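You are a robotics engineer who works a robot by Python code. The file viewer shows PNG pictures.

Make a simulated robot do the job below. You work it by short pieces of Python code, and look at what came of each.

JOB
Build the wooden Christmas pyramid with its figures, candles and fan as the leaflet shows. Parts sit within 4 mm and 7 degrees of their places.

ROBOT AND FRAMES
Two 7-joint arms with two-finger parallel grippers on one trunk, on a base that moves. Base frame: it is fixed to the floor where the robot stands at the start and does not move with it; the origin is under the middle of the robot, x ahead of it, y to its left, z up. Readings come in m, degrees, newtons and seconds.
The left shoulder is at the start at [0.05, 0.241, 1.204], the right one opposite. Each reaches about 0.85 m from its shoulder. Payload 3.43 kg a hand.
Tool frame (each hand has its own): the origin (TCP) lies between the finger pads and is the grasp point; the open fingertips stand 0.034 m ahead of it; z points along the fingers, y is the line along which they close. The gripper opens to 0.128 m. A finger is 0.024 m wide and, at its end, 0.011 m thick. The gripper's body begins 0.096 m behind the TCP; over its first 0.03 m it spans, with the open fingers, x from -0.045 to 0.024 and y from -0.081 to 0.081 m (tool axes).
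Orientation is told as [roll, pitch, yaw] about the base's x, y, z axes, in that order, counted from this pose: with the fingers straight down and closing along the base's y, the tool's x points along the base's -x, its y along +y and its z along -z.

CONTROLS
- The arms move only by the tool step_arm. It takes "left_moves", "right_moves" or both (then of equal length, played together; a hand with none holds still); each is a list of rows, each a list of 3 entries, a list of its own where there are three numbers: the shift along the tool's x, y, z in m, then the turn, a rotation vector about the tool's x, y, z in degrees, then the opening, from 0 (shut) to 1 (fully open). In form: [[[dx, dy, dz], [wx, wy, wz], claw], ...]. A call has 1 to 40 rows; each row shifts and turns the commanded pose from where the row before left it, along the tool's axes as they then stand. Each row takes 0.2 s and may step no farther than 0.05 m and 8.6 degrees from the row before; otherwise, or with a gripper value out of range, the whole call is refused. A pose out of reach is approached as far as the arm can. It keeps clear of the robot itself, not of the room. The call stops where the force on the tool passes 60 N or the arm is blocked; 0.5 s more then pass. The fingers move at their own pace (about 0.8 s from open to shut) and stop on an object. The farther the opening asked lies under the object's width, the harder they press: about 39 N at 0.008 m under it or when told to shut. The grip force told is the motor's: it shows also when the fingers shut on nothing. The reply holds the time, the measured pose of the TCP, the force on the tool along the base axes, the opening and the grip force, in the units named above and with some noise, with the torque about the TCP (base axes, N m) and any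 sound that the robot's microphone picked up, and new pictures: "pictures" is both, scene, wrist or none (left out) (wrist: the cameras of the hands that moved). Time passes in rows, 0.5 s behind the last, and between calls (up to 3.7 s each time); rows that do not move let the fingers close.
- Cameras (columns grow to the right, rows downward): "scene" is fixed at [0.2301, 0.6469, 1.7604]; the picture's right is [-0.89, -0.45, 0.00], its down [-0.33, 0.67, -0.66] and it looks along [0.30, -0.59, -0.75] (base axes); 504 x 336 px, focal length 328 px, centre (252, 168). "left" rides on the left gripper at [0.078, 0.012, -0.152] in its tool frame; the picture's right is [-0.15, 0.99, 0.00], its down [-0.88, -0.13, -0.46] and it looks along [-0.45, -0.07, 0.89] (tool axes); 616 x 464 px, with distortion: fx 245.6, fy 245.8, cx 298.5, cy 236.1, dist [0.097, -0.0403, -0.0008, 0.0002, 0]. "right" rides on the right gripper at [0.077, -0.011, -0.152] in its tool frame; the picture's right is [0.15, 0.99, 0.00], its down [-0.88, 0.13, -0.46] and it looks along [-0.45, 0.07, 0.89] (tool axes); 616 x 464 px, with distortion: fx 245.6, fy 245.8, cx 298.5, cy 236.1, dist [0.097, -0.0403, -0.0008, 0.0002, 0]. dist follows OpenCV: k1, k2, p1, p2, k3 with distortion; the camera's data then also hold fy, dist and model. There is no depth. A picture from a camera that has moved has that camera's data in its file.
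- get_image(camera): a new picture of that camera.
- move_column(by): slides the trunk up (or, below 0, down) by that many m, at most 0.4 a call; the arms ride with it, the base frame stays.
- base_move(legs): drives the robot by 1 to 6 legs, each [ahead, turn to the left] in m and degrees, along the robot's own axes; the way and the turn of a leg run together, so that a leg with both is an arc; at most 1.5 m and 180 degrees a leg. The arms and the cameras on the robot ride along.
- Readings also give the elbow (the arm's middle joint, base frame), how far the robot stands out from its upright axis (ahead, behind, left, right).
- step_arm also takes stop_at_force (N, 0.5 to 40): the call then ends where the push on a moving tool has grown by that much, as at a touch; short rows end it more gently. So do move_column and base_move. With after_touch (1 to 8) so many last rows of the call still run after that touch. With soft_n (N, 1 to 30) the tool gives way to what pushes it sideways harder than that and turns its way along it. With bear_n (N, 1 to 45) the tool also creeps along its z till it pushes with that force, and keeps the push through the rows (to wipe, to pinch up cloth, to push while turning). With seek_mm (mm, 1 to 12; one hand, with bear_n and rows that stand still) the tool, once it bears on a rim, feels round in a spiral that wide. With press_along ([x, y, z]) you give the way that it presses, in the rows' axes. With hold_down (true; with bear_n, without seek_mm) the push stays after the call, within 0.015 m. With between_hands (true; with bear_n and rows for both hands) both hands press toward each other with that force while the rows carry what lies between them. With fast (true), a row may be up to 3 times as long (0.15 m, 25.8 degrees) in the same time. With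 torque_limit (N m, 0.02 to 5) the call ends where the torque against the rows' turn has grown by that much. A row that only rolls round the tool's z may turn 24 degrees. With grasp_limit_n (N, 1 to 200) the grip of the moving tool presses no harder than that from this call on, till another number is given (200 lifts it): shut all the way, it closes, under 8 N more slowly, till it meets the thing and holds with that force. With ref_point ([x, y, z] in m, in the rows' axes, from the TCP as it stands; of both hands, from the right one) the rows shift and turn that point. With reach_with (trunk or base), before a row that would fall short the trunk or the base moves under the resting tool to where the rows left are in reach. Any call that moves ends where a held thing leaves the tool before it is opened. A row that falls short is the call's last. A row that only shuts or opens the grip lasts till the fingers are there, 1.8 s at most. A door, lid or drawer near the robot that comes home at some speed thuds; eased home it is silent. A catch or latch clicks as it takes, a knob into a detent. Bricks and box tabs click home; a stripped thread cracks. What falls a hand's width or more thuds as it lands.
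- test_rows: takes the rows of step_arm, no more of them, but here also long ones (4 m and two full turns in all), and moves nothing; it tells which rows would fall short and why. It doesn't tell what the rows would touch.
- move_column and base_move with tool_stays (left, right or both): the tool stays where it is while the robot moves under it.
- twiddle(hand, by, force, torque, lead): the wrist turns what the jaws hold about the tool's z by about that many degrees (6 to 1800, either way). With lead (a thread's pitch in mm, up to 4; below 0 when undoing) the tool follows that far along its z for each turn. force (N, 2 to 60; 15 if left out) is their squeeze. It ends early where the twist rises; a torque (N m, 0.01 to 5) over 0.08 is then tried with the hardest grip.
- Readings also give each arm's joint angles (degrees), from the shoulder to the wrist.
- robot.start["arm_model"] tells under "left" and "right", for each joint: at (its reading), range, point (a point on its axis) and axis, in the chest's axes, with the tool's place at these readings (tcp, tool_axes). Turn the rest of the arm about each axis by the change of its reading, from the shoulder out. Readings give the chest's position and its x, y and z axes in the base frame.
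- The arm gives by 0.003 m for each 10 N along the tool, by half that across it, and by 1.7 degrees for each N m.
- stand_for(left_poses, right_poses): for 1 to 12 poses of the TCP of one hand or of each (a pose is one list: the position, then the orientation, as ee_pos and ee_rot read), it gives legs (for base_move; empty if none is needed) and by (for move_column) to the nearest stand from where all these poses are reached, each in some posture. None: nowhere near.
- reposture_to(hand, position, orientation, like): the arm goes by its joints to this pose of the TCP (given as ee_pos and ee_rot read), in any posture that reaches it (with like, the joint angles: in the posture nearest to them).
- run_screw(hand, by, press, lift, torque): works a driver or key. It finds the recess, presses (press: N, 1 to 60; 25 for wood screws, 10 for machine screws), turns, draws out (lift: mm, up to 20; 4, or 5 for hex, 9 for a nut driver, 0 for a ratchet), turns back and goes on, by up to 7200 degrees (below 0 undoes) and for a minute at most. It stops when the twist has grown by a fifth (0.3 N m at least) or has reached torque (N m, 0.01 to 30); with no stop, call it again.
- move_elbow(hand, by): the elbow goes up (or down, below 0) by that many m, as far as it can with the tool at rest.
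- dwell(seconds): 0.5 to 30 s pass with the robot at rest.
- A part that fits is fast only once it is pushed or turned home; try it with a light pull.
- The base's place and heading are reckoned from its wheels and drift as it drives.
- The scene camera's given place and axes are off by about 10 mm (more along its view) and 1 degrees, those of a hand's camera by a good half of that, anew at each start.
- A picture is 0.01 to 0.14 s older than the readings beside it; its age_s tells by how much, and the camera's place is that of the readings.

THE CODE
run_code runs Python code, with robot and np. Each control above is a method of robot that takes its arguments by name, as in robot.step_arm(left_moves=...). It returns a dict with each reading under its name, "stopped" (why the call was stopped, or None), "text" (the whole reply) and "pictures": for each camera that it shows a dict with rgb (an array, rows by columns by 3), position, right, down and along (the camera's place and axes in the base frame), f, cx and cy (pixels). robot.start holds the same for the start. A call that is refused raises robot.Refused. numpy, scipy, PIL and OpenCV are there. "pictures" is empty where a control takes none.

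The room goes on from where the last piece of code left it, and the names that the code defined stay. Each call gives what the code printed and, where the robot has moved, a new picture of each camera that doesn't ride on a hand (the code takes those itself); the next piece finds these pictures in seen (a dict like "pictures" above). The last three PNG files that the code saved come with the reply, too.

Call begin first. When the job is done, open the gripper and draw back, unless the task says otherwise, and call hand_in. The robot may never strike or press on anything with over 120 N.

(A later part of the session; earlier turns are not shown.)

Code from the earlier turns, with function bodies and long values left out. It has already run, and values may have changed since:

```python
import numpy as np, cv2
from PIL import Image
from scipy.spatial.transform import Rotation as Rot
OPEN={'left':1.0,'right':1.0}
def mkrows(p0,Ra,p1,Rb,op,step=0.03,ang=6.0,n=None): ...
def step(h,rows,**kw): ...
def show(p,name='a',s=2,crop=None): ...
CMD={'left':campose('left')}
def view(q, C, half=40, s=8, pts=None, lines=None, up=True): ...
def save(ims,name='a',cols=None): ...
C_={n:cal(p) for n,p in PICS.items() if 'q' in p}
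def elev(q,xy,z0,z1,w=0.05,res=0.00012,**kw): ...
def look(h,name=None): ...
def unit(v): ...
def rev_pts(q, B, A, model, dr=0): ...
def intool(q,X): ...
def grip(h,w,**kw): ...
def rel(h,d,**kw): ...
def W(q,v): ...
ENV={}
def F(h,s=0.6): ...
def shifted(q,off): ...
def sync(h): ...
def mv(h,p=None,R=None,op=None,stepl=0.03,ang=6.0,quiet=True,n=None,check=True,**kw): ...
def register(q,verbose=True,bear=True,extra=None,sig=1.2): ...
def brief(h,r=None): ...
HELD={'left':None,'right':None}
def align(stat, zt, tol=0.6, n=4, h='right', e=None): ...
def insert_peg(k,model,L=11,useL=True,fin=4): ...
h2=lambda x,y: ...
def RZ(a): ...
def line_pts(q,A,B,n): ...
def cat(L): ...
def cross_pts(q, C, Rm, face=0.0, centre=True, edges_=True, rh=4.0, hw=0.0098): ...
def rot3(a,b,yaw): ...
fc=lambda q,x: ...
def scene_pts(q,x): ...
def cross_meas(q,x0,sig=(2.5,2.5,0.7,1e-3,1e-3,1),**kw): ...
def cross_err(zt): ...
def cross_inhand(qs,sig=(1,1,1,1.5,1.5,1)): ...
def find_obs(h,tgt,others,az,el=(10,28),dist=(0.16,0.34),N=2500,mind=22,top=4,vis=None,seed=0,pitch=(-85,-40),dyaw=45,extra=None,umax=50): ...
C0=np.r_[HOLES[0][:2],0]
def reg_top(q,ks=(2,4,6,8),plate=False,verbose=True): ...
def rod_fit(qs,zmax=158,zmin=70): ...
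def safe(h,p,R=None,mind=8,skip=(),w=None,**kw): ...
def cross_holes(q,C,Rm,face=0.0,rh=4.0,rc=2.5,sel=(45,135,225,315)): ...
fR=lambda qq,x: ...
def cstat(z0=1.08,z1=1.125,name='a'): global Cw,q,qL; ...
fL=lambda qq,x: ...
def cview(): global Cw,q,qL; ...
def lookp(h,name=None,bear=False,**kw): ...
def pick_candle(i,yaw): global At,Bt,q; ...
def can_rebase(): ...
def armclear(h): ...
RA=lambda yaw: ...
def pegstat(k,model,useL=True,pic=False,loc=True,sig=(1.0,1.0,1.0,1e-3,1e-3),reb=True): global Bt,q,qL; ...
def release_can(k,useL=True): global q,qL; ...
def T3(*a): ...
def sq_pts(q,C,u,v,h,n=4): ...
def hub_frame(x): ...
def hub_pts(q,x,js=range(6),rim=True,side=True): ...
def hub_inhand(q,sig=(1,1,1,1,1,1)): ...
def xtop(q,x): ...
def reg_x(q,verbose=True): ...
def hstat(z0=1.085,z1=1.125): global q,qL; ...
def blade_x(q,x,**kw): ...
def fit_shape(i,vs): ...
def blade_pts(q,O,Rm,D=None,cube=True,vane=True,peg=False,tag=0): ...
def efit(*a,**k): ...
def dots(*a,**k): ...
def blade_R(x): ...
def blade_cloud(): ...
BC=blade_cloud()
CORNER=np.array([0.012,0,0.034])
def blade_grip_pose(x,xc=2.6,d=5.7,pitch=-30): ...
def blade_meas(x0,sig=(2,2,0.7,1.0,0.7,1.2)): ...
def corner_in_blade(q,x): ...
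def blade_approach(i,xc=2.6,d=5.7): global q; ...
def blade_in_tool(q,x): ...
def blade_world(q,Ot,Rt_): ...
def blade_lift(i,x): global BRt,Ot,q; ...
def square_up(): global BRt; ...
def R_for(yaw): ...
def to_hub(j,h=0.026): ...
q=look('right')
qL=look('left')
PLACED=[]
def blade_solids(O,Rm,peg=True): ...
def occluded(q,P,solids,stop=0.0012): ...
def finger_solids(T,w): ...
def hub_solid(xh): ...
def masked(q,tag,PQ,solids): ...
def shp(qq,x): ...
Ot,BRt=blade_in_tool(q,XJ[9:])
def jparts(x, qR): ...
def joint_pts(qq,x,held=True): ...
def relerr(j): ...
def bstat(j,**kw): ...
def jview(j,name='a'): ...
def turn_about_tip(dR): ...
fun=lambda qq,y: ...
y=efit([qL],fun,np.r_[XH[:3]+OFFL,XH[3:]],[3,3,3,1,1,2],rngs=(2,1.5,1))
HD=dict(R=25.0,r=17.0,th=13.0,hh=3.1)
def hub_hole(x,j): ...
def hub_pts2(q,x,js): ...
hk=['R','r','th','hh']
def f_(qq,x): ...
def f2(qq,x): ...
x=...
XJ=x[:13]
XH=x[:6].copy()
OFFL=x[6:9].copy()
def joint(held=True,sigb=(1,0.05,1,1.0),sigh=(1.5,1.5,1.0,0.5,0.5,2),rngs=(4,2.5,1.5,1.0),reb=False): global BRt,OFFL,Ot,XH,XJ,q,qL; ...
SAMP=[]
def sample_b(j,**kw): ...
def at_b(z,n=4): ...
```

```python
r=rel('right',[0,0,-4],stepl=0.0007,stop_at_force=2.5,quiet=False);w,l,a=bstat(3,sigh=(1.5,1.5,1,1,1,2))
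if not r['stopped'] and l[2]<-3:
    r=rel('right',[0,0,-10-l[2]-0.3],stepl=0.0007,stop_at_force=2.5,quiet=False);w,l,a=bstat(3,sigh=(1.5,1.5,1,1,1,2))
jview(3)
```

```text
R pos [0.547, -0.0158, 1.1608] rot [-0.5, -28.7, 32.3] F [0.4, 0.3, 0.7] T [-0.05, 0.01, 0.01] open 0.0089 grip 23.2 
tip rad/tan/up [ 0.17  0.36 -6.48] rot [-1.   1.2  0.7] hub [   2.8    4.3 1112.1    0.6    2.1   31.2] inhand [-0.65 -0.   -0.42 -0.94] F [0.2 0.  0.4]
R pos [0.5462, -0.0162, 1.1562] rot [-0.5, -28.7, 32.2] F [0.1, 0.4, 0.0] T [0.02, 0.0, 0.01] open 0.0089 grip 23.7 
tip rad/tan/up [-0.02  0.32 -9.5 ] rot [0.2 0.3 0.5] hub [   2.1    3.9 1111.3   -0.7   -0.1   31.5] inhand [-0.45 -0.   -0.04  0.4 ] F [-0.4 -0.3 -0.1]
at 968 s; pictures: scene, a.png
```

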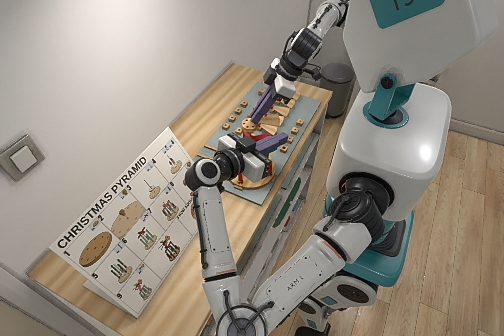

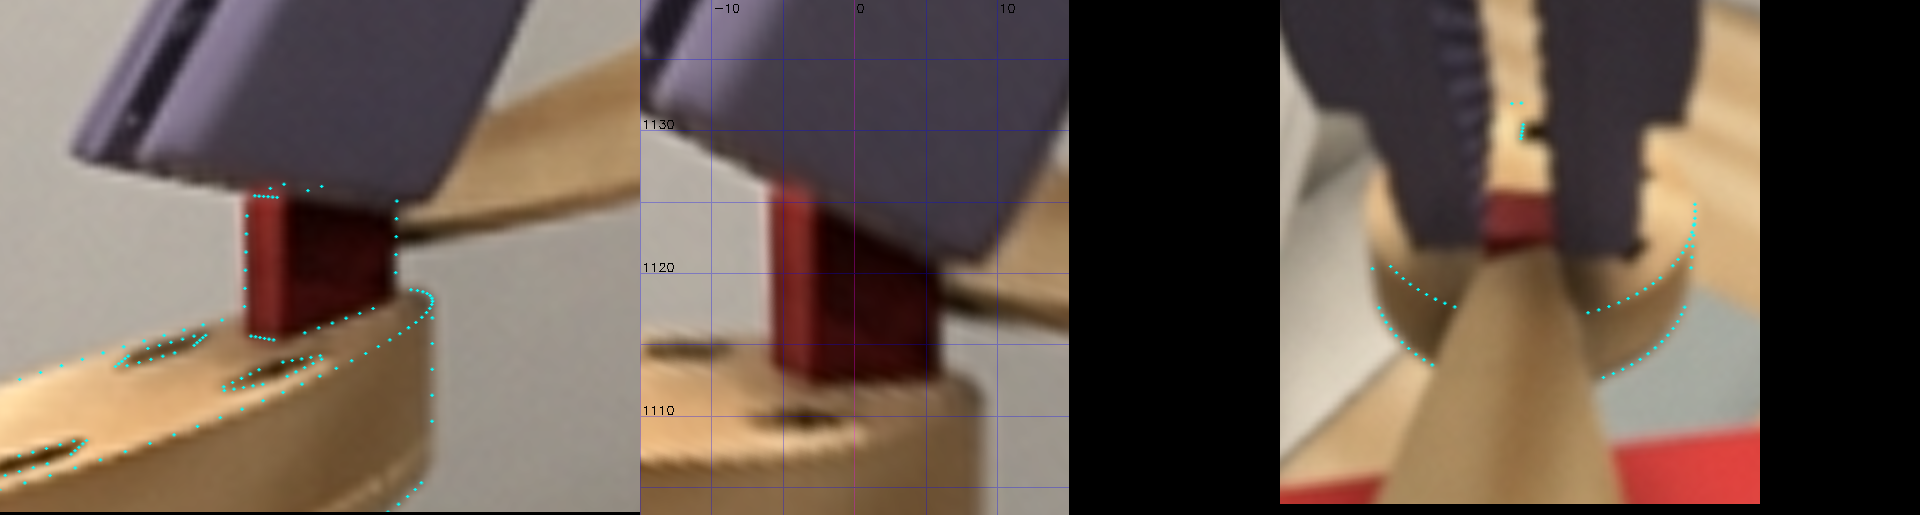

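```python
def crank(deg,n=20):
    p,R=CMD['right'];Rb=R@BRt;ax=p+R@Ot-0.017*unit(Rb[:,0]*[1,1,0]);rows=[];pp,RR=p,R
    for s in np.arange(1,n+1)/n:
        D=RZ(deg*s);p1,R1=ax+D@(p-ax),D@R;rows+=mkrows(pp,RR,p1,R1,OPEN['right'],n=1);pp,RR=p1,R1
    t=robot.test_rows(right_moves=rows)['text']
    if 'every row is in reach' not in t: raise RuntimeError(t)
    r=step('right',rows,stop_at_force=3);brief('right');CMD['right']=(pp,RR)
    if r['stopped']: sync('right');raise RuntimeError('force in crank')
    XH[5]+=deg
def set_fan():
    for j in PLACED: P,Rj=hub_hole(XH,j);ENV[f'fan{j}']=BC@Rj.T+P
def release_blade(j,w=0.014):
    grip('right',w);HELD['right']=None
    r=mv('right',CMD['right'][0]+[0,0,0.03],stepl=0.004,stop_at_force=2.5)
    if j not in PLACED: PLACED.append(j)
    set_fan()
crank(60)
release_blade(3)
joint(held=False,sigh=(1.5,1.5,1,1,1,3));print(XH);set_fan()
P,Rj=hub_hole(XH,3);xb=efit([q,shifted(qL,OFFL/1000)],blade_x,np.r_[P*1000,0,0,(XH[5]+180)%360],(1,1,1,2,2,2));print('blade',Rj.T@(xb[:3]-P*1000),xb[3:])
save([dots(qL,lambda qq,x:joint_pts(qq,x,False),XJ,XH[:3]/1000,(80,50),5),dots(q,blade_x,xb,XH[:3]/1000+0.02*Rj[:,0],(60,62),4)],'a');show(qL,'b',1)
```

```text
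R pos [0.5713, -0.0292, 1.1573] rot [-0.5, -29.1, 92.6] F [-0.3, 0.5, -0.6] T [0.03, 0.03, 0.02] open 0.0089 grip 22.7 
R pos [0.5713, -0.0291, 1.1573] rot [-0.5, -29.1, 92.6] F [-0.3, 1.2, 0.3] T [-0.01, -0.02, 0.01] open 0.014 grip 0.1 
[ 569.5145   -3.6594 1113.3893    0.4616   -2.7669   91.685 ]
   fit n=163/164 med=0.25px
blade [0.9848 0.1003 0.8828] [ -0.2703   3.7398 270.6969]
at 977 s; pictures: scene, a.png, b.png
```

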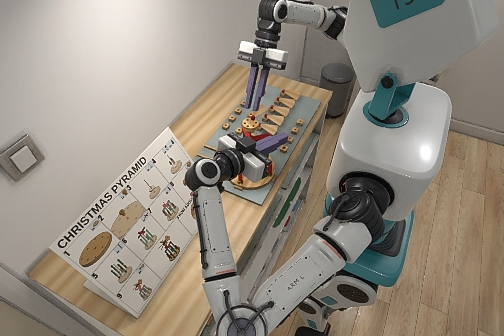

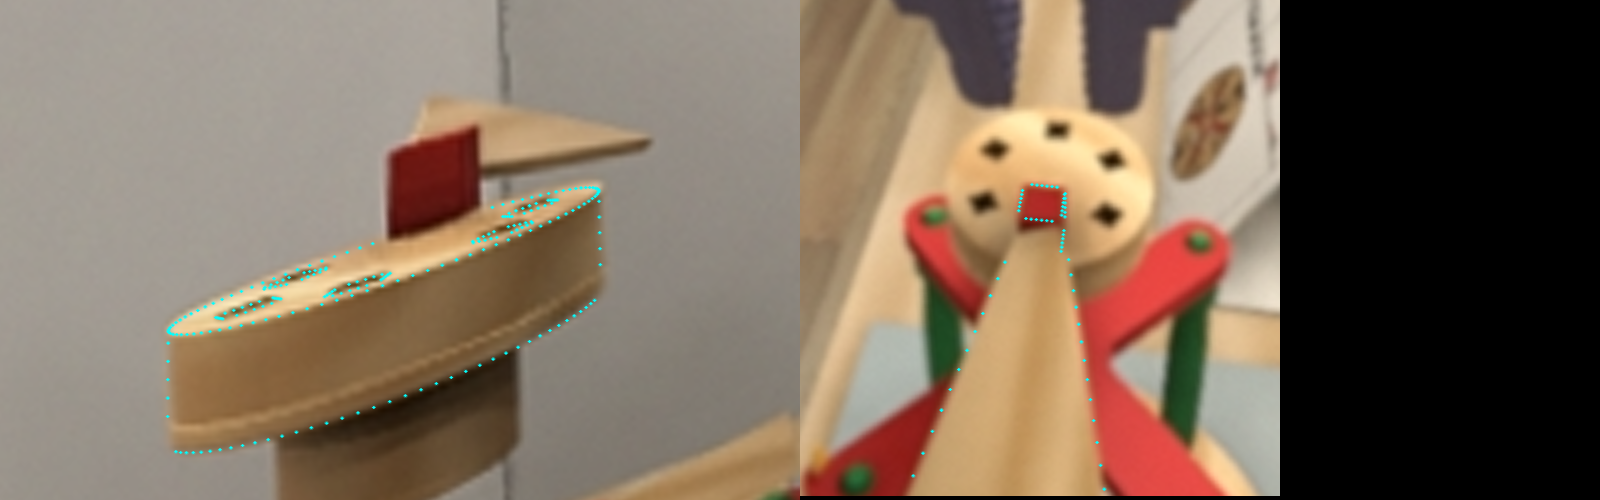

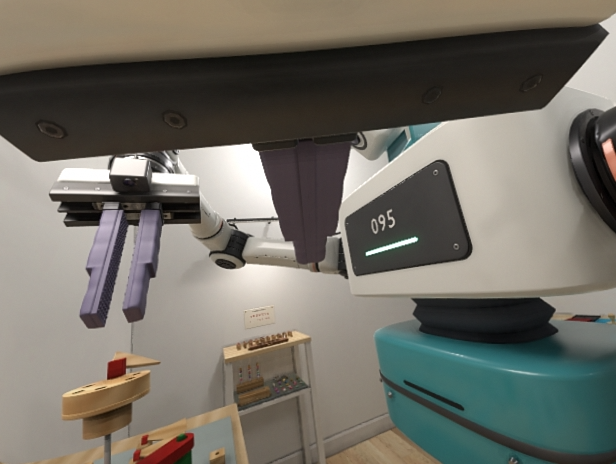

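```python
import inspect
print(safe('right',[0.6,-0.2,1.19],[0,-30,30]))
x=blade_approach(1)
save([dots(q,blade_x,x,x[:3]/1000+[-0.025,0,0],(50,70),5)],'a')
```

```text
[(26.3, 'fan3'), (41.7, 'hub'), (64.9, 'shaft')]
[(70.9, 'fan3'), (117.9, 'hub'), (128.4, 'cross')]
[(34.1, 'bl1'), (39.5, 'fan3'), (42.5, 'bl2')]
[ 636.3217 -207.7972  907.8579   -0.0558    2.7524  179.8956]
corner [2.   1.76 5.71] [  0.7    2.66 180.  ]
corner [ 3.41 -1.11 -5.05] [  0.84   2.55 180.05]
corner [ 3.85  0.49 -5.44] [ -2.02   4.72 180.23]
corner [ 3.54  0.28 -5.18] [ -2.2    4.77 180.34]
corner [ 2.6  -0.02 -4.04] [ -2.47   4.81 180.48]
corner [ 3.96  0.38 -4.74] [ -2.44   4.95 180.36]
at 993 s; pictures: scene, a.png
```

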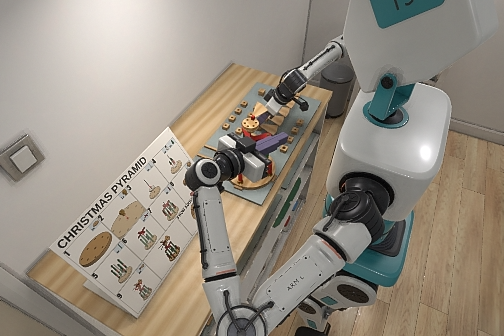

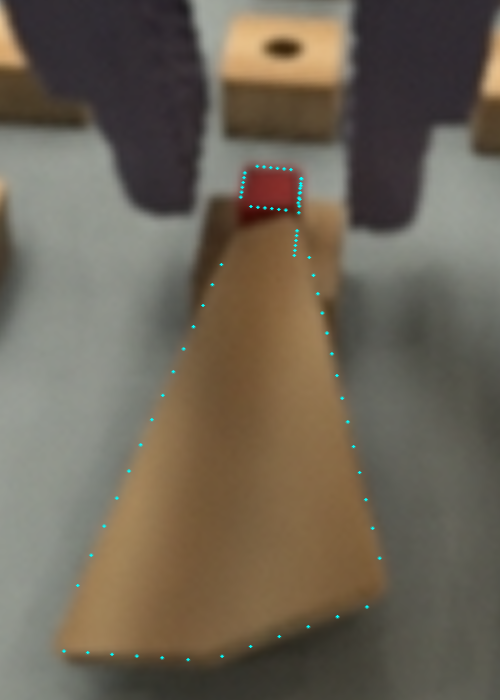

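```python
im=blade_lift(1,x);print(Ot*1000,np.round(BRt,3));square_up();print(np.round(BRt,3));save([im],'a')
```

```text
R pos [0.6287, -0.2084, 0.9492] rot [0.1, -29.7, 0.0] F [0.7, 0.3, 0.1] T [0.0, -0.01, 0.02] open 0.0091 grip 23.2 
after grip [-0.    0.17  0.   -2.18 -1.04  0.3 ] [ 3.58  0.54 -4.5 ] [0.1 0.1 0.5]
R pos [0.6289, -0.2109, 0.966] rot [0.1, -29.7, 0.0] F [0.1, 1.7, -0.3] T [-0.01, -0.01, 0.01] open 0.0091 grip 23.2 
   fit n=48/64 med=0.17px
slip [ 0.08 -0.01 -0.28  0.36  0.07 -0.19] [ 3.63  0.56 -4.21] 0.0091
[12.0875  1.1635 42.5298] [[ 0.901  0.026 -0.433]
 [-0.007 -0.997 -0.074]
 [-0.433  0.07  -0.899]]
[[ 0.901  0.    -0.434]
 [ 0.    -1.     0.   ]
 [-0.434  0.    -0.901]]
at 1000 s; pictures: scene, a.png
```

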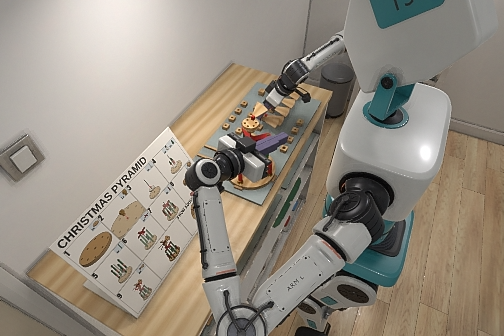

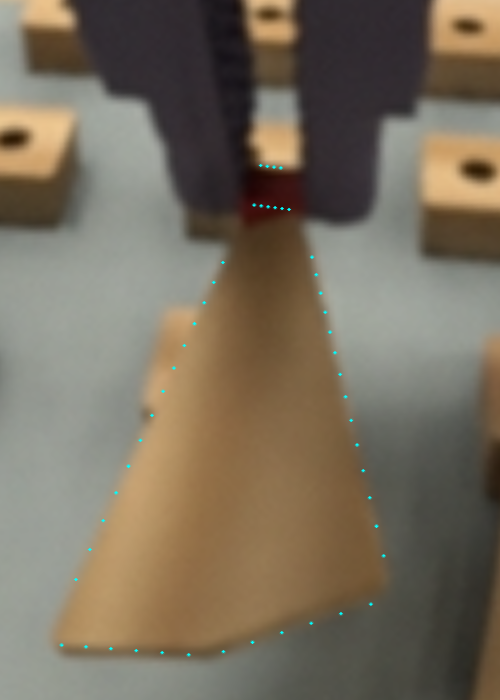

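```python
Ot[1]=0.0001;XH[3:5]=0;j=2
to_hub(j)
SIGH=(1.5,1.5,1,1.5,1.5,2)
w,l,a=bstat(j,reb=True,sigh=SIGH);jview(j)
```

```text
[(21.2, 'held-holders'), (39.7, 'holders'), (40.0, 'bl2')]
[(43.1, 'fan3'), (71.2, 'held-holders'), (74.1, 'held-bl2')]
[(45.8, 'held-fan3'), (57.1, 'held-hub'), (64.7, 'fan3')]
[(28.5, 'held-fan3'), (39.7, 'held-hub'), (47.0, 'fan3')]
[(8.8, 'held-fan3'), (15.7, 'held-hub'), (23.3, 'fan3')]
  arm right [(229, 'fan3'), (240, 'hub')] elbow [0.4516, -0.3662, 1.3317] [115.7, 28.0, -79.2, 114.4, 98.6, -86.7, 58.8]
   rebase [-0.1   0.   -1.2  13.86]
tip rad/tan/up [-1.89 -1.09 15.6 ] rot [ 2.3 13.3 -0.8] hub [   1.5    0.2 1113.     0.8   -2.5   92.7] inhand [0. 0. 0. 0.] F [ 0.1  0.1 -0.9]
at 1008 s; pictures: scene, a.png
```

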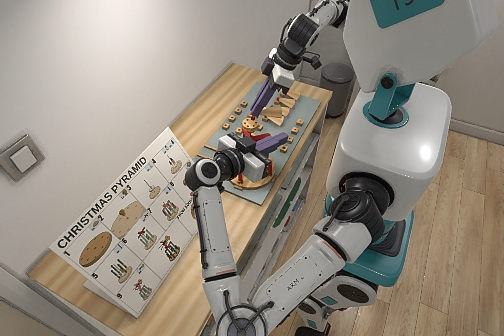

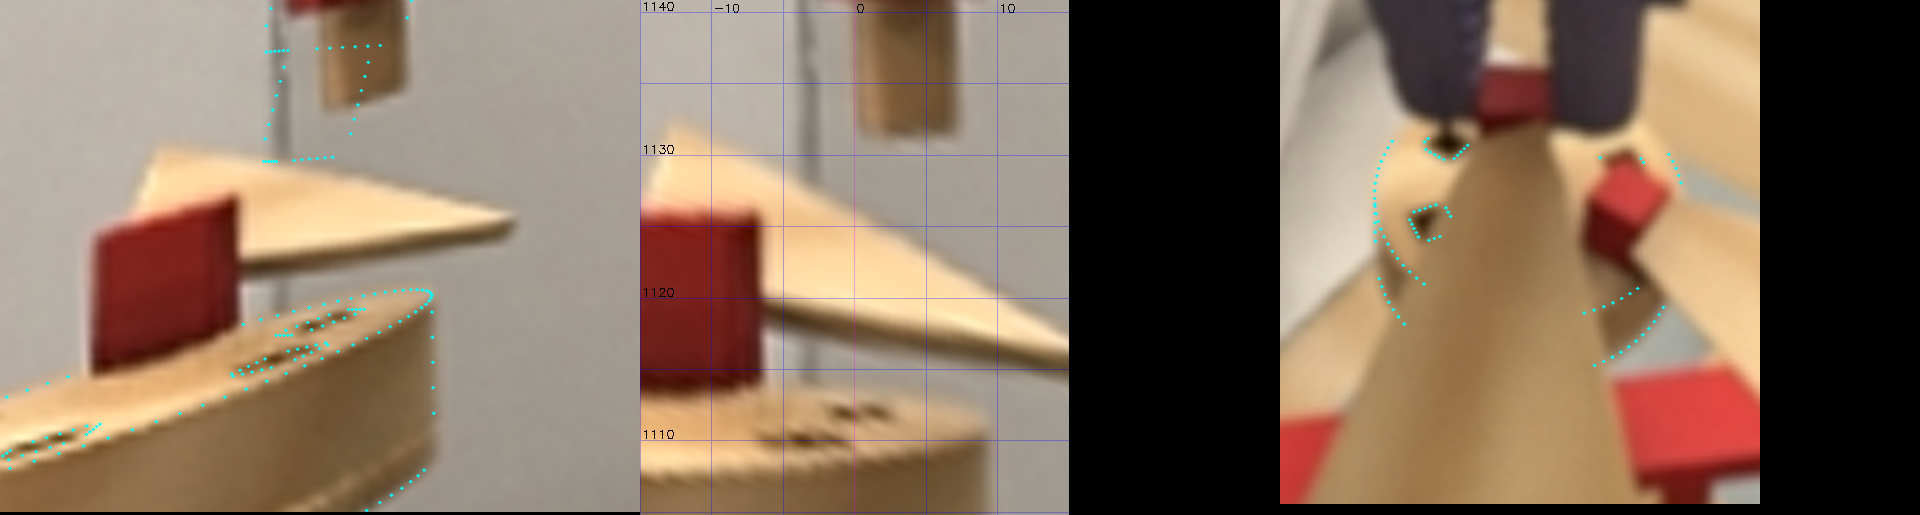

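```python
Ot=np.array([12.0875,0.1,42.5298])/1000
zb=unit(np.array([-0.434,0,-0.901]));yb=np.array([0,-1.,0]);BRt=np.c_[np.cross(yb,zb),yb,zb]
print(OFFL,XJ)
X0=np.r_[XH,OFFL,0,0,0,0]
P=hub_hole(XH,j)[0]
save([dots(qL,joint_pts,X0,P+OFFL/1000+[0,0,0.016],(70,55),7),dots(q,joint_pts,X0,P+[0,0,0.005],(70,70),5)],'a')
```

```text
[ 1.1139 -2.0943 -0.7971] [ 569.3435   -4.0853 1113.0364    0.7653   -2.4909   92.7344    1.1139   -2.0943   -0.7971    0.        0.        0.        0.    ]
at 1008 s; pictures: a.png
```

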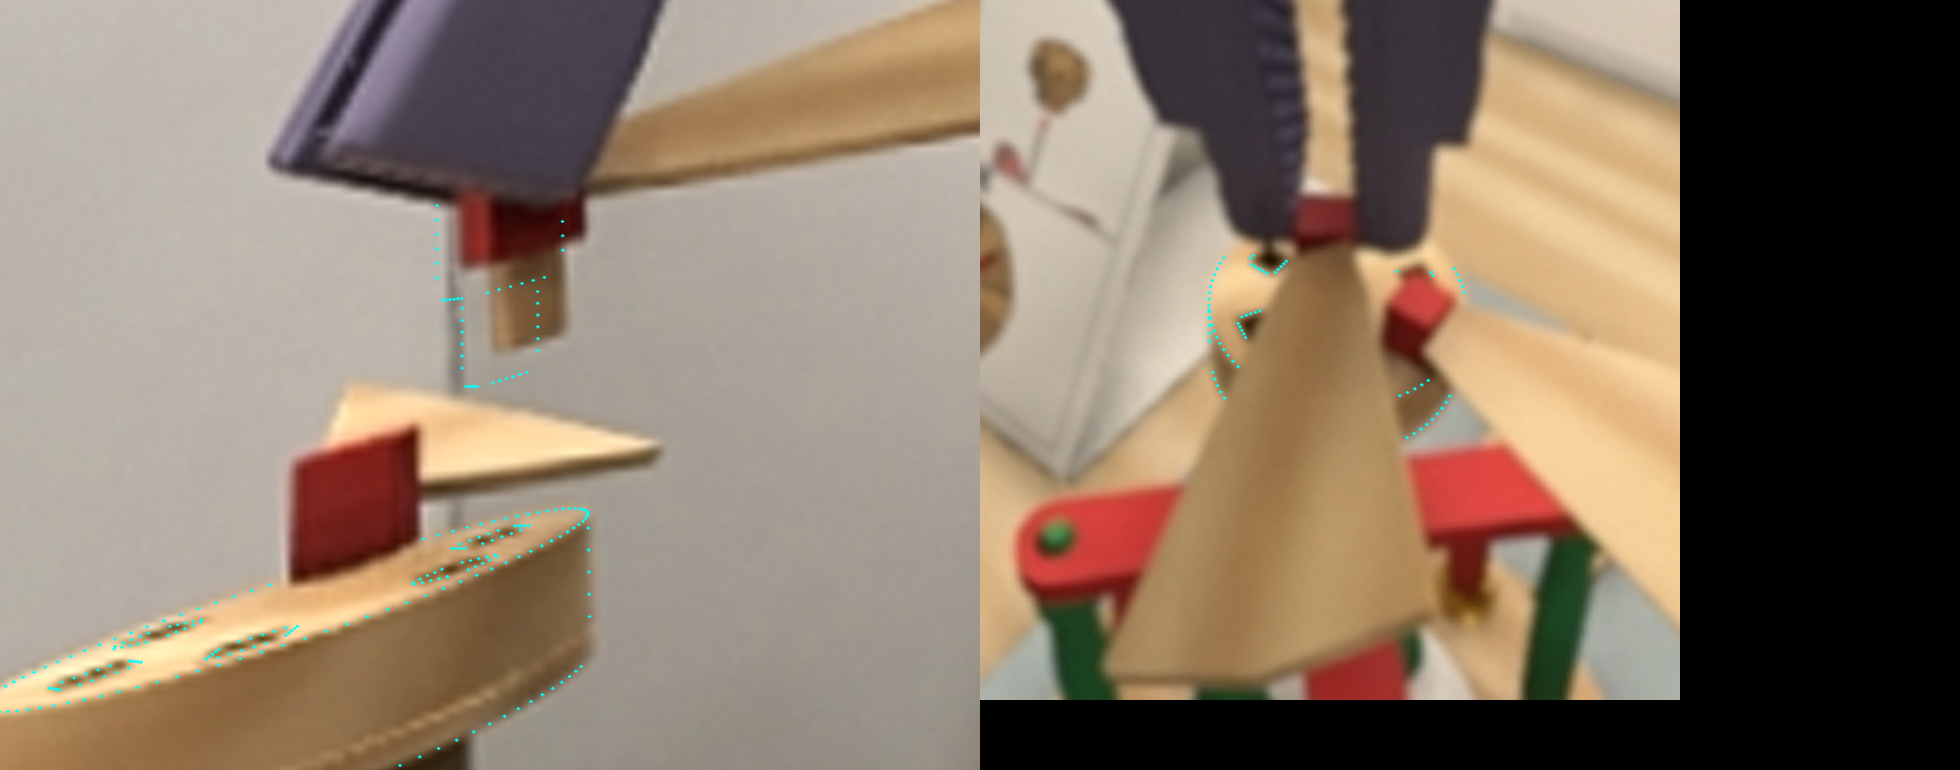

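```python
Ot=Ot+BRt@np.array([2.6,0,3.0])/1000
w,l,a=bstat(j,reb=True,sigh=SIGH,rngs=(2,1.5,1.0,1.0));print(Ot*1000)
P=hub_hole(XH,j)[0]
save([dots(qL,joint_pts,XJ,P+OFFL/1000+[0,0,0.016],(70,55),7),dots(q,joint_pts,XJ,P+[0,0,0.005],(70,70),5)],'a')
```

```text
rebase [ 0.03 -0.   -0.16 -1.86]
tip rad/tan/up [ 3.43 -1.27 19.38] rot [ 2.2 -2.4 -0.8] hub [   1.4    0.1 1113.1    0.7   -2.4   92.4] inhand [0. 0. 0. 0.] F [-0.4  0.3 -0.5]
[13.2284  0.1005 38.8294]
at 1009 s; pictures: scene, a.png
```

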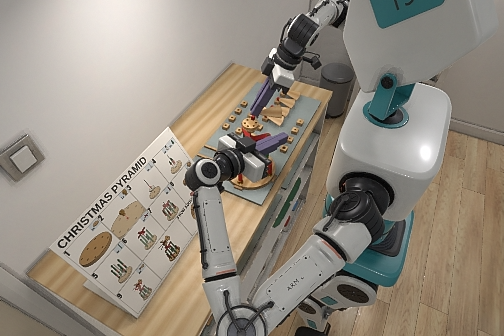

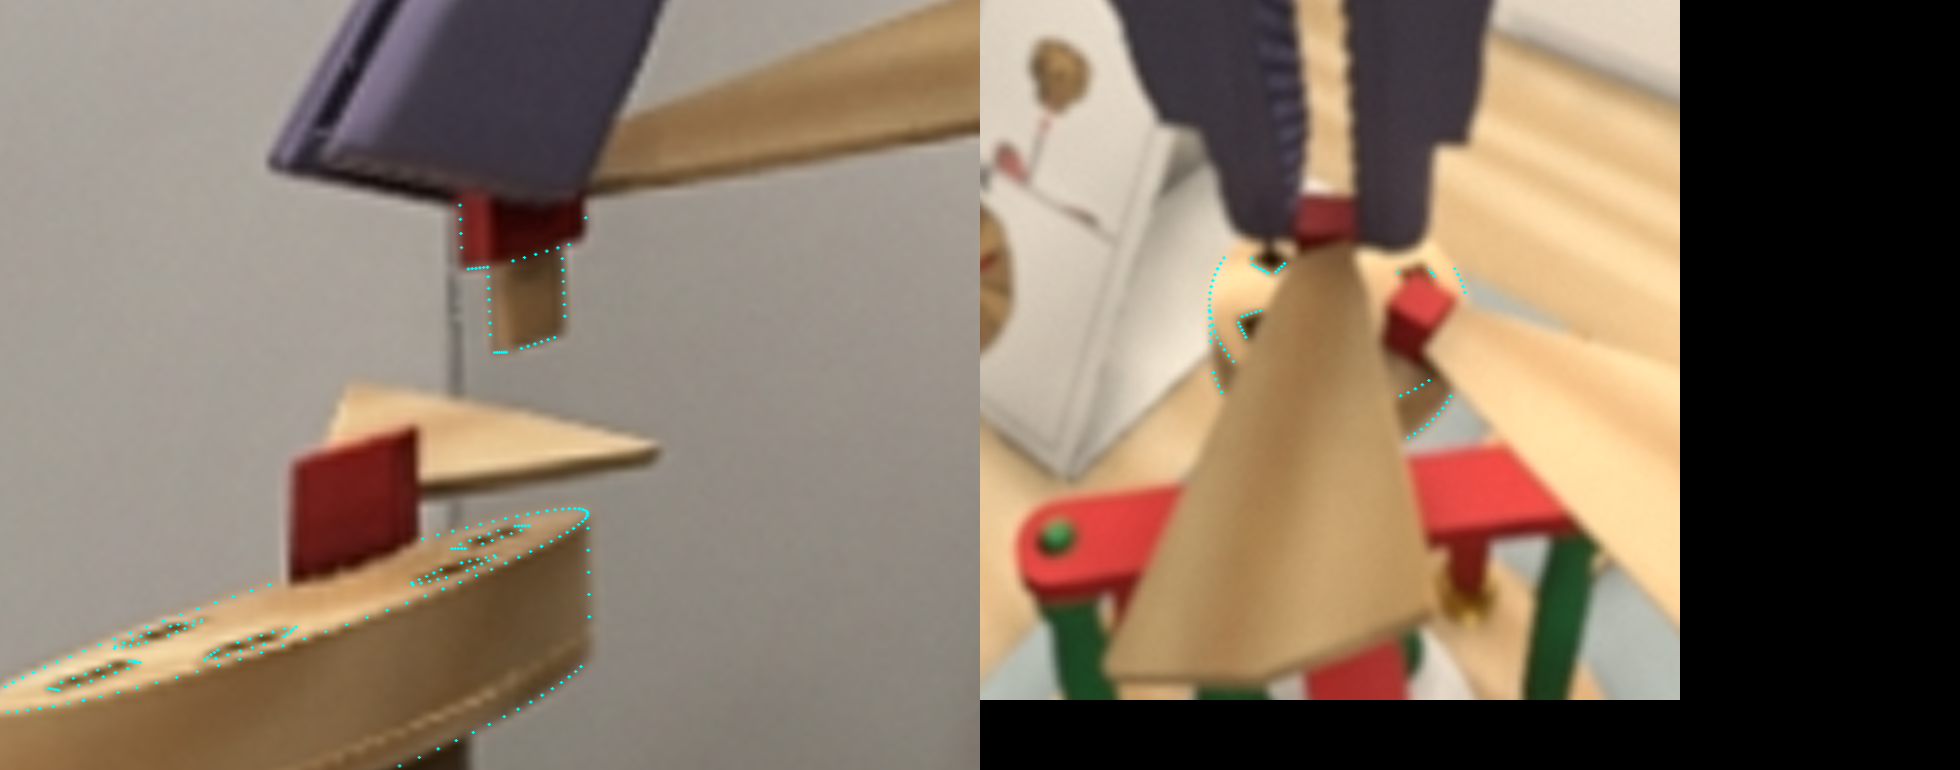

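```python
def align_b(j,w,a,h=0.004):
    P,Rj=hub_hole(XH,j);p,R=turn_about_tip(Rot.from_rotvec(-np.radians(Rj@a)).as_matrix())
    mv('right',p-np.r_[w[:2],0]/1000,R,stepl=0.003,stop_at_force=2.5)
    r=mv('right',p-w/1000+[0,0,h],R,stepl=0.003,stop_at_force=2.5)
    return r
align_b(j,w,a)
SAMP.clear();KW=dict(sigh=SIGH,rngs=(2.5,2,1.5,1.0))
sample_b(j,reb=True,**KW)
for z in (1.8,3.0,1.6):
    r=mv('right',at_b(z),stepl=0.001,stop_at_force=2);sample_b(j,**KW)
jview(j)
```

```text
rebase [-0.15 -0.   -0.01 -0.39]
tip rad/tan/up [-1.33 -0.91  3.46] rot [ 0.4 -0.6 -0.5] hub [   1.7   -1.  1112.6    0.7   -2.5   93. ] inhand [0. 0. 0. 0.] F [-0.8 -0.2  0. ]
tip rad/tan/up [0.37 0.07 0.89] rot [ 0.4 -0.3  0.1] hub [   1.8   -0.  1113.3    0.7   -2.6   92.4] inhand [-0.11 -0.   -0.06  0.44] F [0.  0.2 0.7]
tip rad/tan/up [0.49 0.16 3.35] rot [ 0.4 -0.8  0.6] hub [   1.5   -0.  1111.8    0.7   -2.6   92. ] inhand [ 0.13 -0.   -0.07 -0.19] F [ 0.4 -0.1 -0.3]
tip rad/tan/up [-0.52  0.24  2.44] rot [ 0.4 -1.   0.1] hub [   1.8   -0.2 1112.2    0.7   -2.6   92.5] inhand [-0.08  0.   -0.08 -0.29] F [ 0.3 -0.3  0. ]
at 1020 s; pictures: scene, a.png
```

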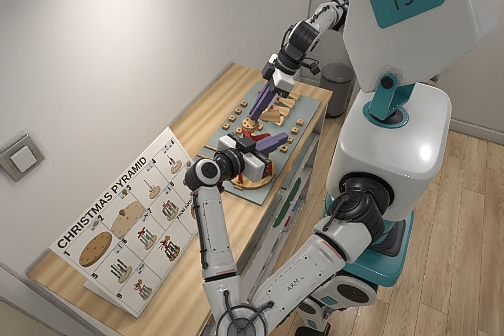

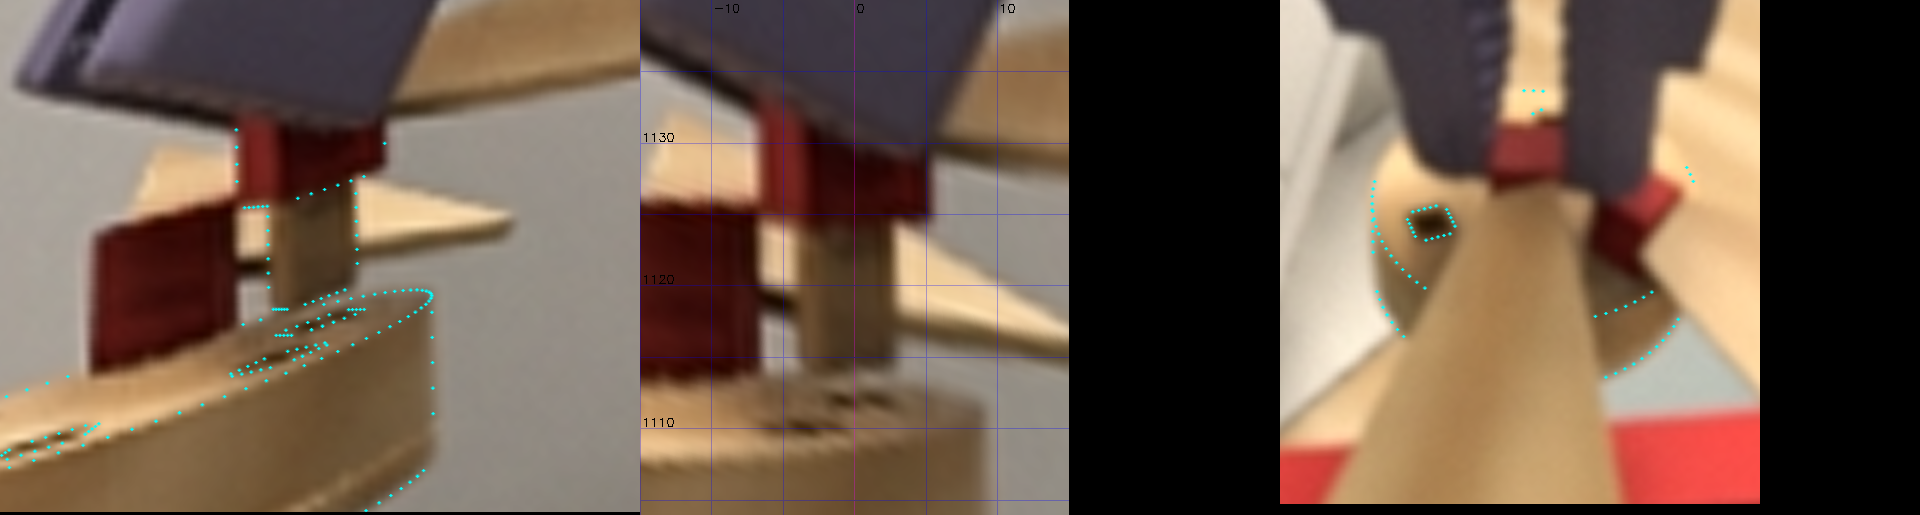

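```python
print(np.round(np.array(SAMP)-np.mean(SAMP,0),2))
r=mv('right',at_b(-2.5),stepl=0.0007,stop_at_force=2);w,l,a=bstat(j,**KW);jview(j)
```

```text
[[ 0.08  0.34  0.14]
 [-0.18  0.04 -0.78]
 [-0.34 -0.36  0.02]
 [ 0.45 -0.03  0.63]]
tip rad/tan/up [ 0.52  0.59 -0.1 ] rot [ 0.9 -6.   1.4] hub [   2.1   -0.8 1112.3    0.9   -3.    91.2] inhand [-0.87  0.    0.15 -5.39] F [-0.3  0.4 -0.5]
at 1024 s; pictures: scene, a.png
```

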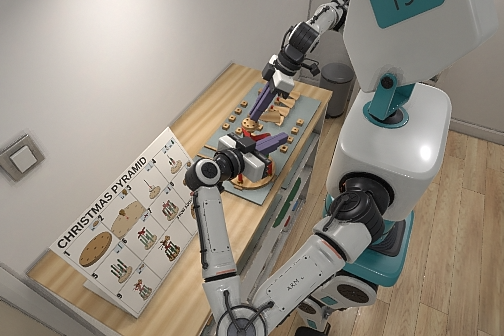

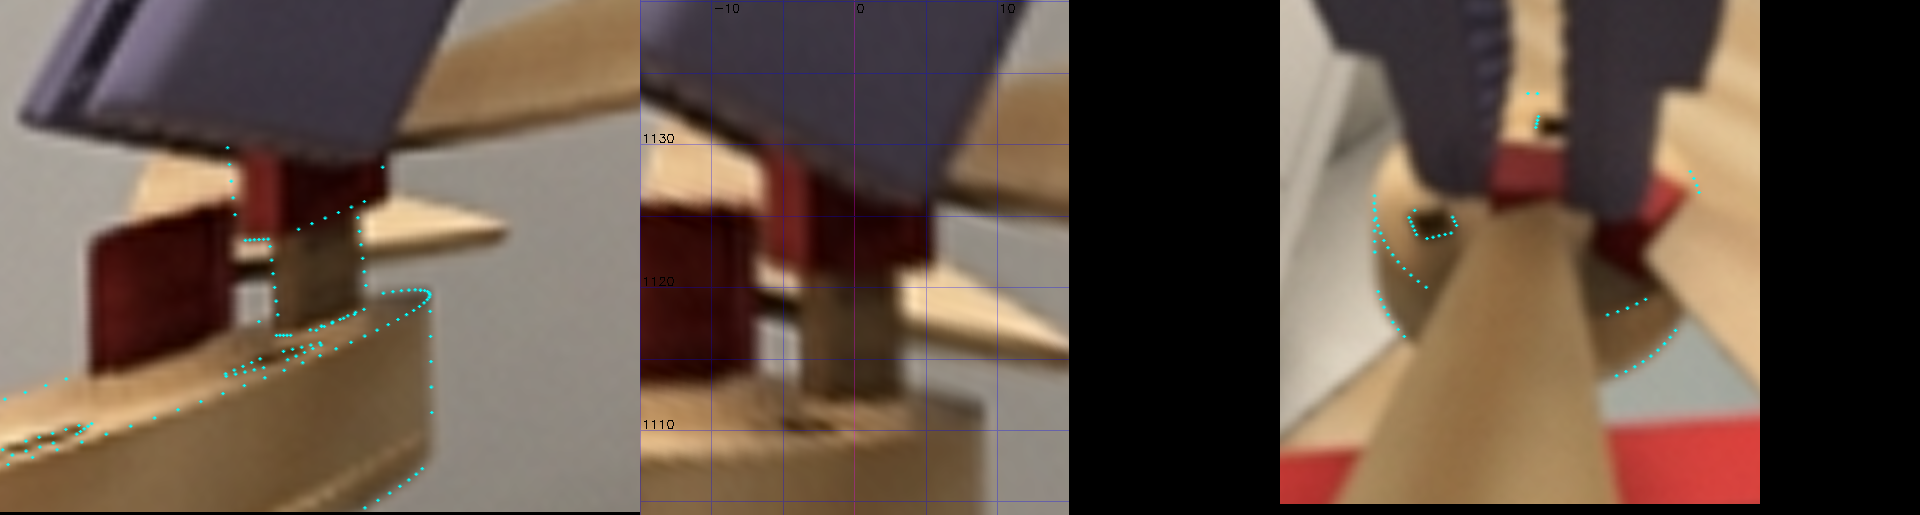

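```python
KW2=dict(sigh=SIGH,rngs=(2,1.5,1.0),sigb=(0.1,0.05,0.1,0.1))
r=rel('right',[0,0,-3],stepl=0.0007,stop_at_force=2);w,l,a=bstat(j,**KW2);jview(j)
```

```text
tip rad/tan/up [ 0.37  0.29 -3.04] rot [ 1.4 -1.9  1.7] hub [   1.2    0.4 1112.5    0.    -4.1   90.8] inhand [-0.02  0.    0.01  0.  ] F [ 0.  -0.7  1.8]
at 1026 s; pictures: scene, a.png
```

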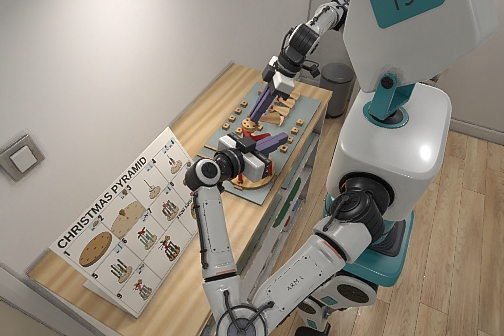

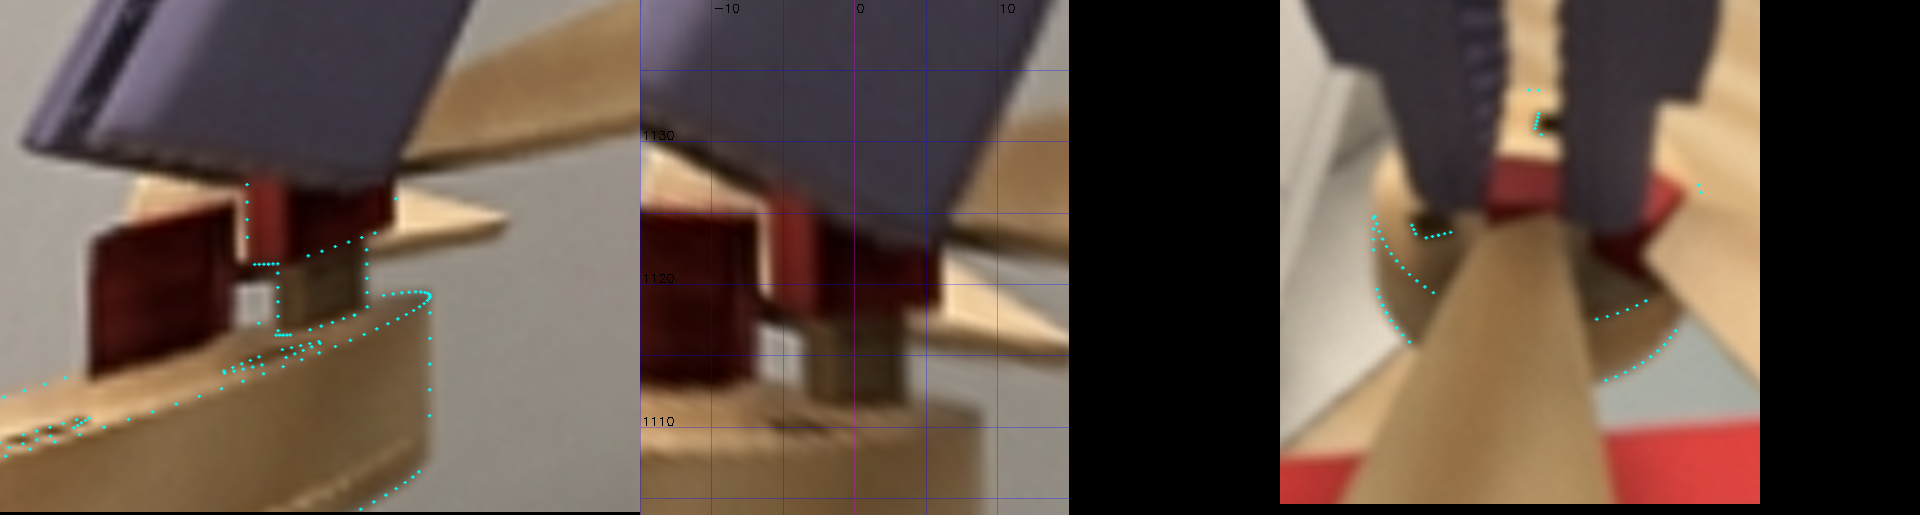

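```python
print(CORNER)
grip('right',0.0128)
q=look('right');qL=look('left');P=hub_hole(XH,j)[0]
def pview(j,name='a',w=0.06):
    P=hub_hole(XH,j)[0]
    save([elev(qL,P+OFFL/1000,P[2]-0.016,P[2]+0.034,w,0.00008),dots(q,lambda qq,x:joint_pts(qq,x,False),XJ,P+[0,0,0.005],(60,62),5)],name)
pview(j);print(F('right'))
```

```text
[0.012 0.    0.034]
R pos [0.5492, -0.0183, 1.1594] rot [2.3, -28.1, 31.5] F [0.0, -0.6, 2.2] T [-0.04, -0.03, -0.02] open 0.0135 grip 0.0 
[ 0.5 -0.1  2.7]
at 1029 s; pictures: scene, a.png
```

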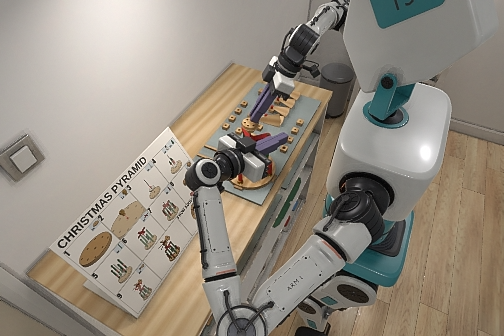

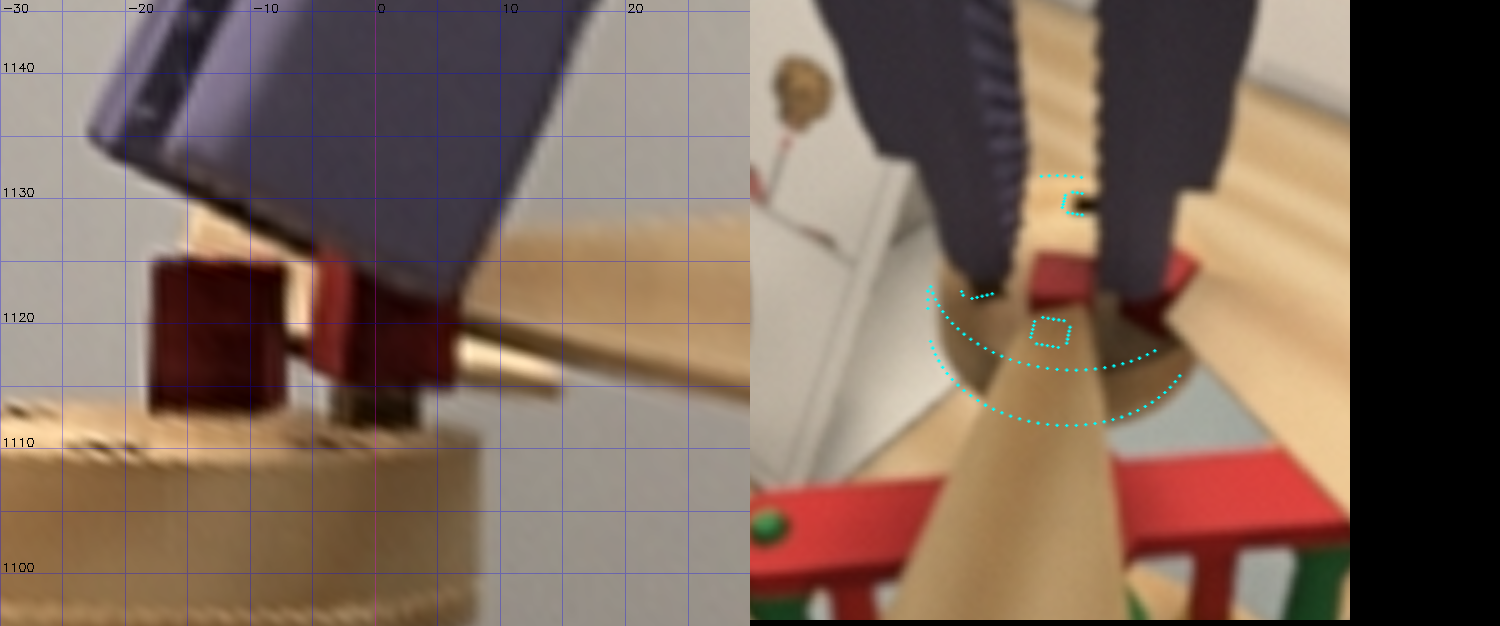

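```python
HELD['right']=None
if j not in PLACED: PLACED.append(j)
def cstat(j):
    joint(held=False,sigh=SIGH,rngs=(2.5,2,1.5,1.0));P,Rj=hub_hole(XH,j);Rz=RZ(XH[5]+60*j);c=Rz.T@(W(q,CORNER)-P)*1000
    print('corner rad/tan/up',np.round(c,2),'hub',np.round(XH-np.r_[C0*1000,0,0,0],1),'F',np.round(F('right'),1));return c,Rz
r=rel('right',[0,0,10],stepl=0.003,stop_at_force=2.5)
c,Rz=cstat(j);pview(j)
```

```text
corner rad/tan/up [ 1.22  0.03 20.61] hub [   1.4   -0.5 1112.9   -1.    -3.8   92.9] F [-0.8 -0.1  0.3]
at 1032 s; pictures: scene, a.png
```

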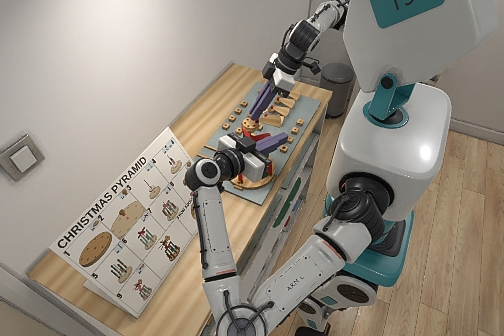

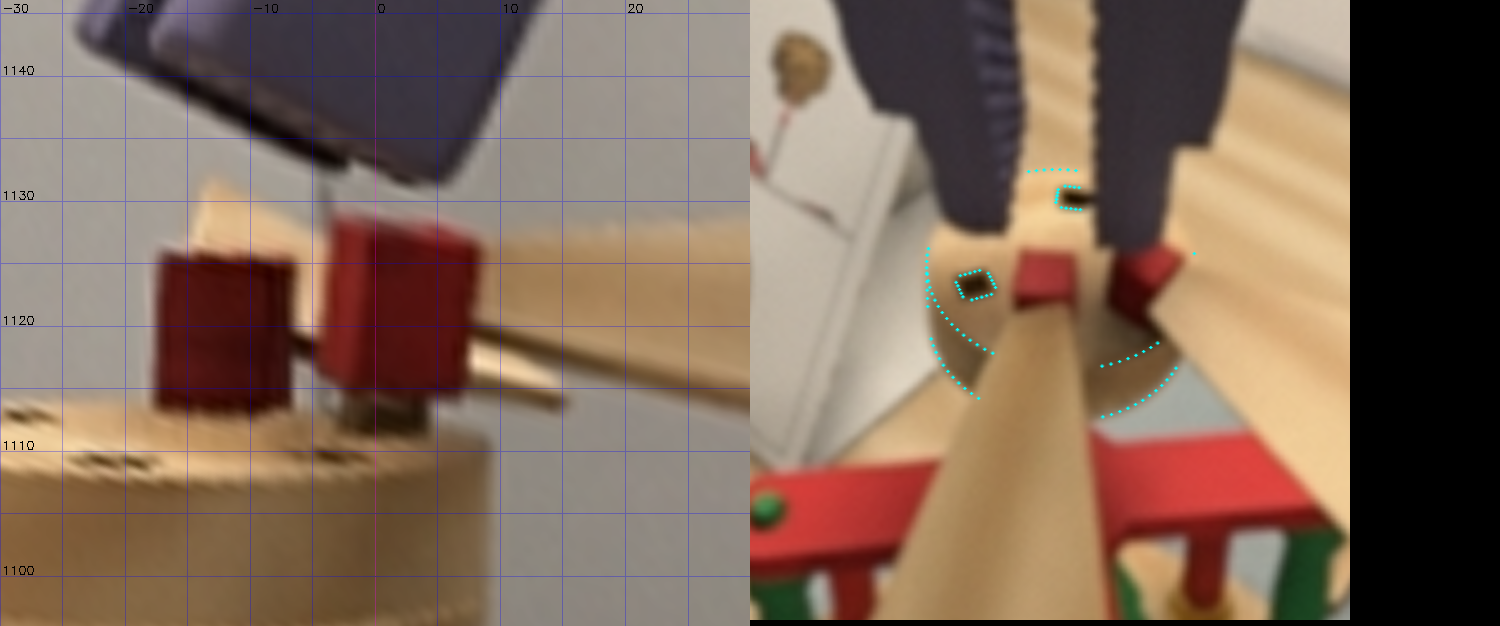

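```python
grip('right',0.0,grasp_limit_n=10)
r=mv('right',CMD['right'][0]+Rz@(np.array([0.3,0,11.8])-c)/1000,stepl=0.0007,stop_at_force=1.8)
c,Rz=cstat(j);pview(j)
```

```text
R pos [0.5504, -0.0188, 1.167] rot [2.4, -28.2, 31.4] F [0.5, 0.2, -0.8] T [0.0, 0.0, -0.02] open 0.0 grip 25.4 
R pos [0.5509, -0.0182, 1.1605] rot [2.4, -28.1, 31.4] F [0.2, 0.4, 0.7] T [-0.02, 0.01, 0.01] open 0.0 grip 25.2 STOP stopped in row 13 (right hand): the force on the tool changed by as much as was asked; the
corner rad/tan/up [-0.04 -0.38 13.47] hub [   1.6   -0.6 1112.1   -1.8   -3.4   92.6] F [ 0.  -0.3  1.6]
at 1039 s; pictures: scene, a.png
```

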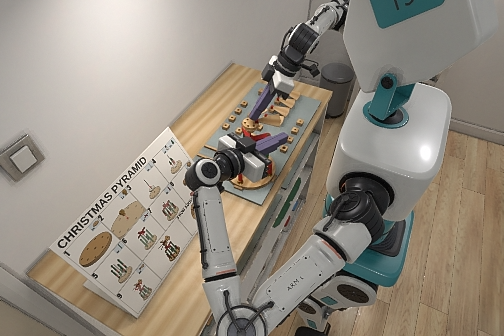

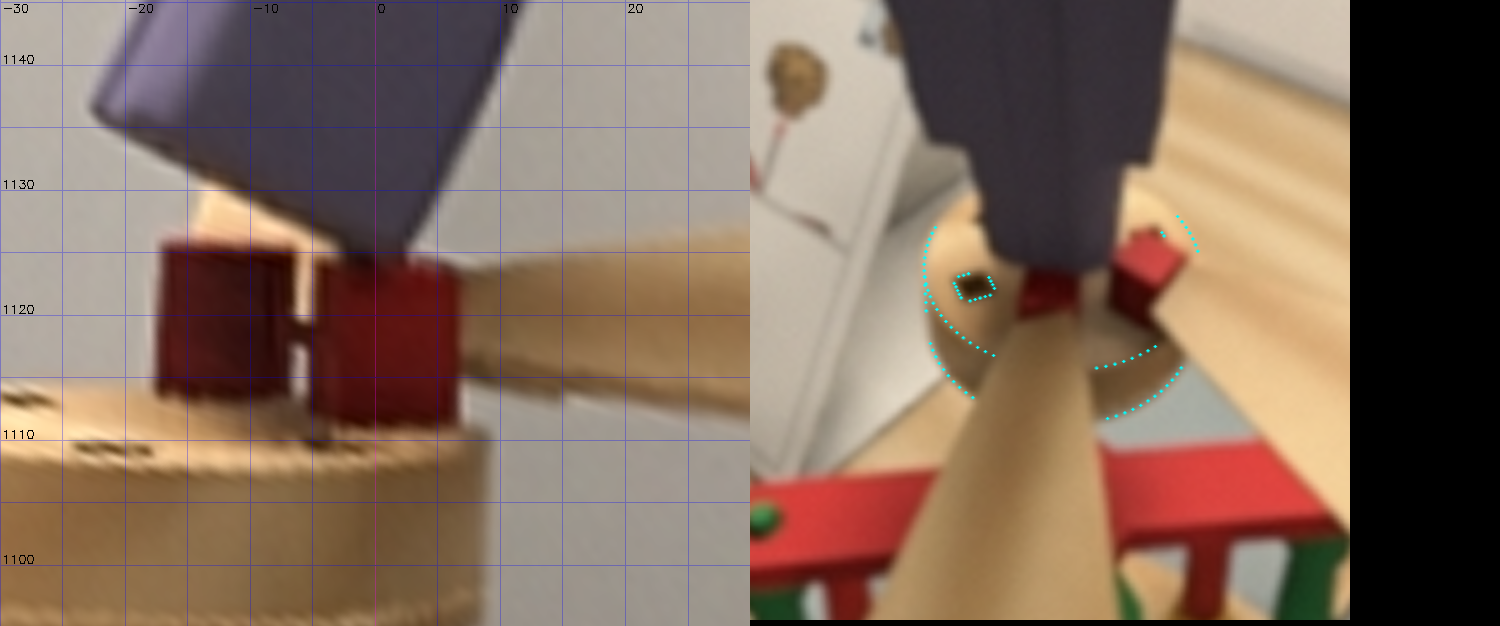

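```python
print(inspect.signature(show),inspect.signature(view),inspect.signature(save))
save([np.array(Image.fromarray(qL['rgb']).resize((1232,928),Image.LANCZOS))],'a');save([np.array(Image.fromarray(q['rgb']).resize((1232,928),Image.LANCZOS))],'b')
```

```text
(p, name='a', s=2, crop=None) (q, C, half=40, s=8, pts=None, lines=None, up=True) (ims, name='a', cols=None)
at 1039 s; pictures: a.png, b.png
```

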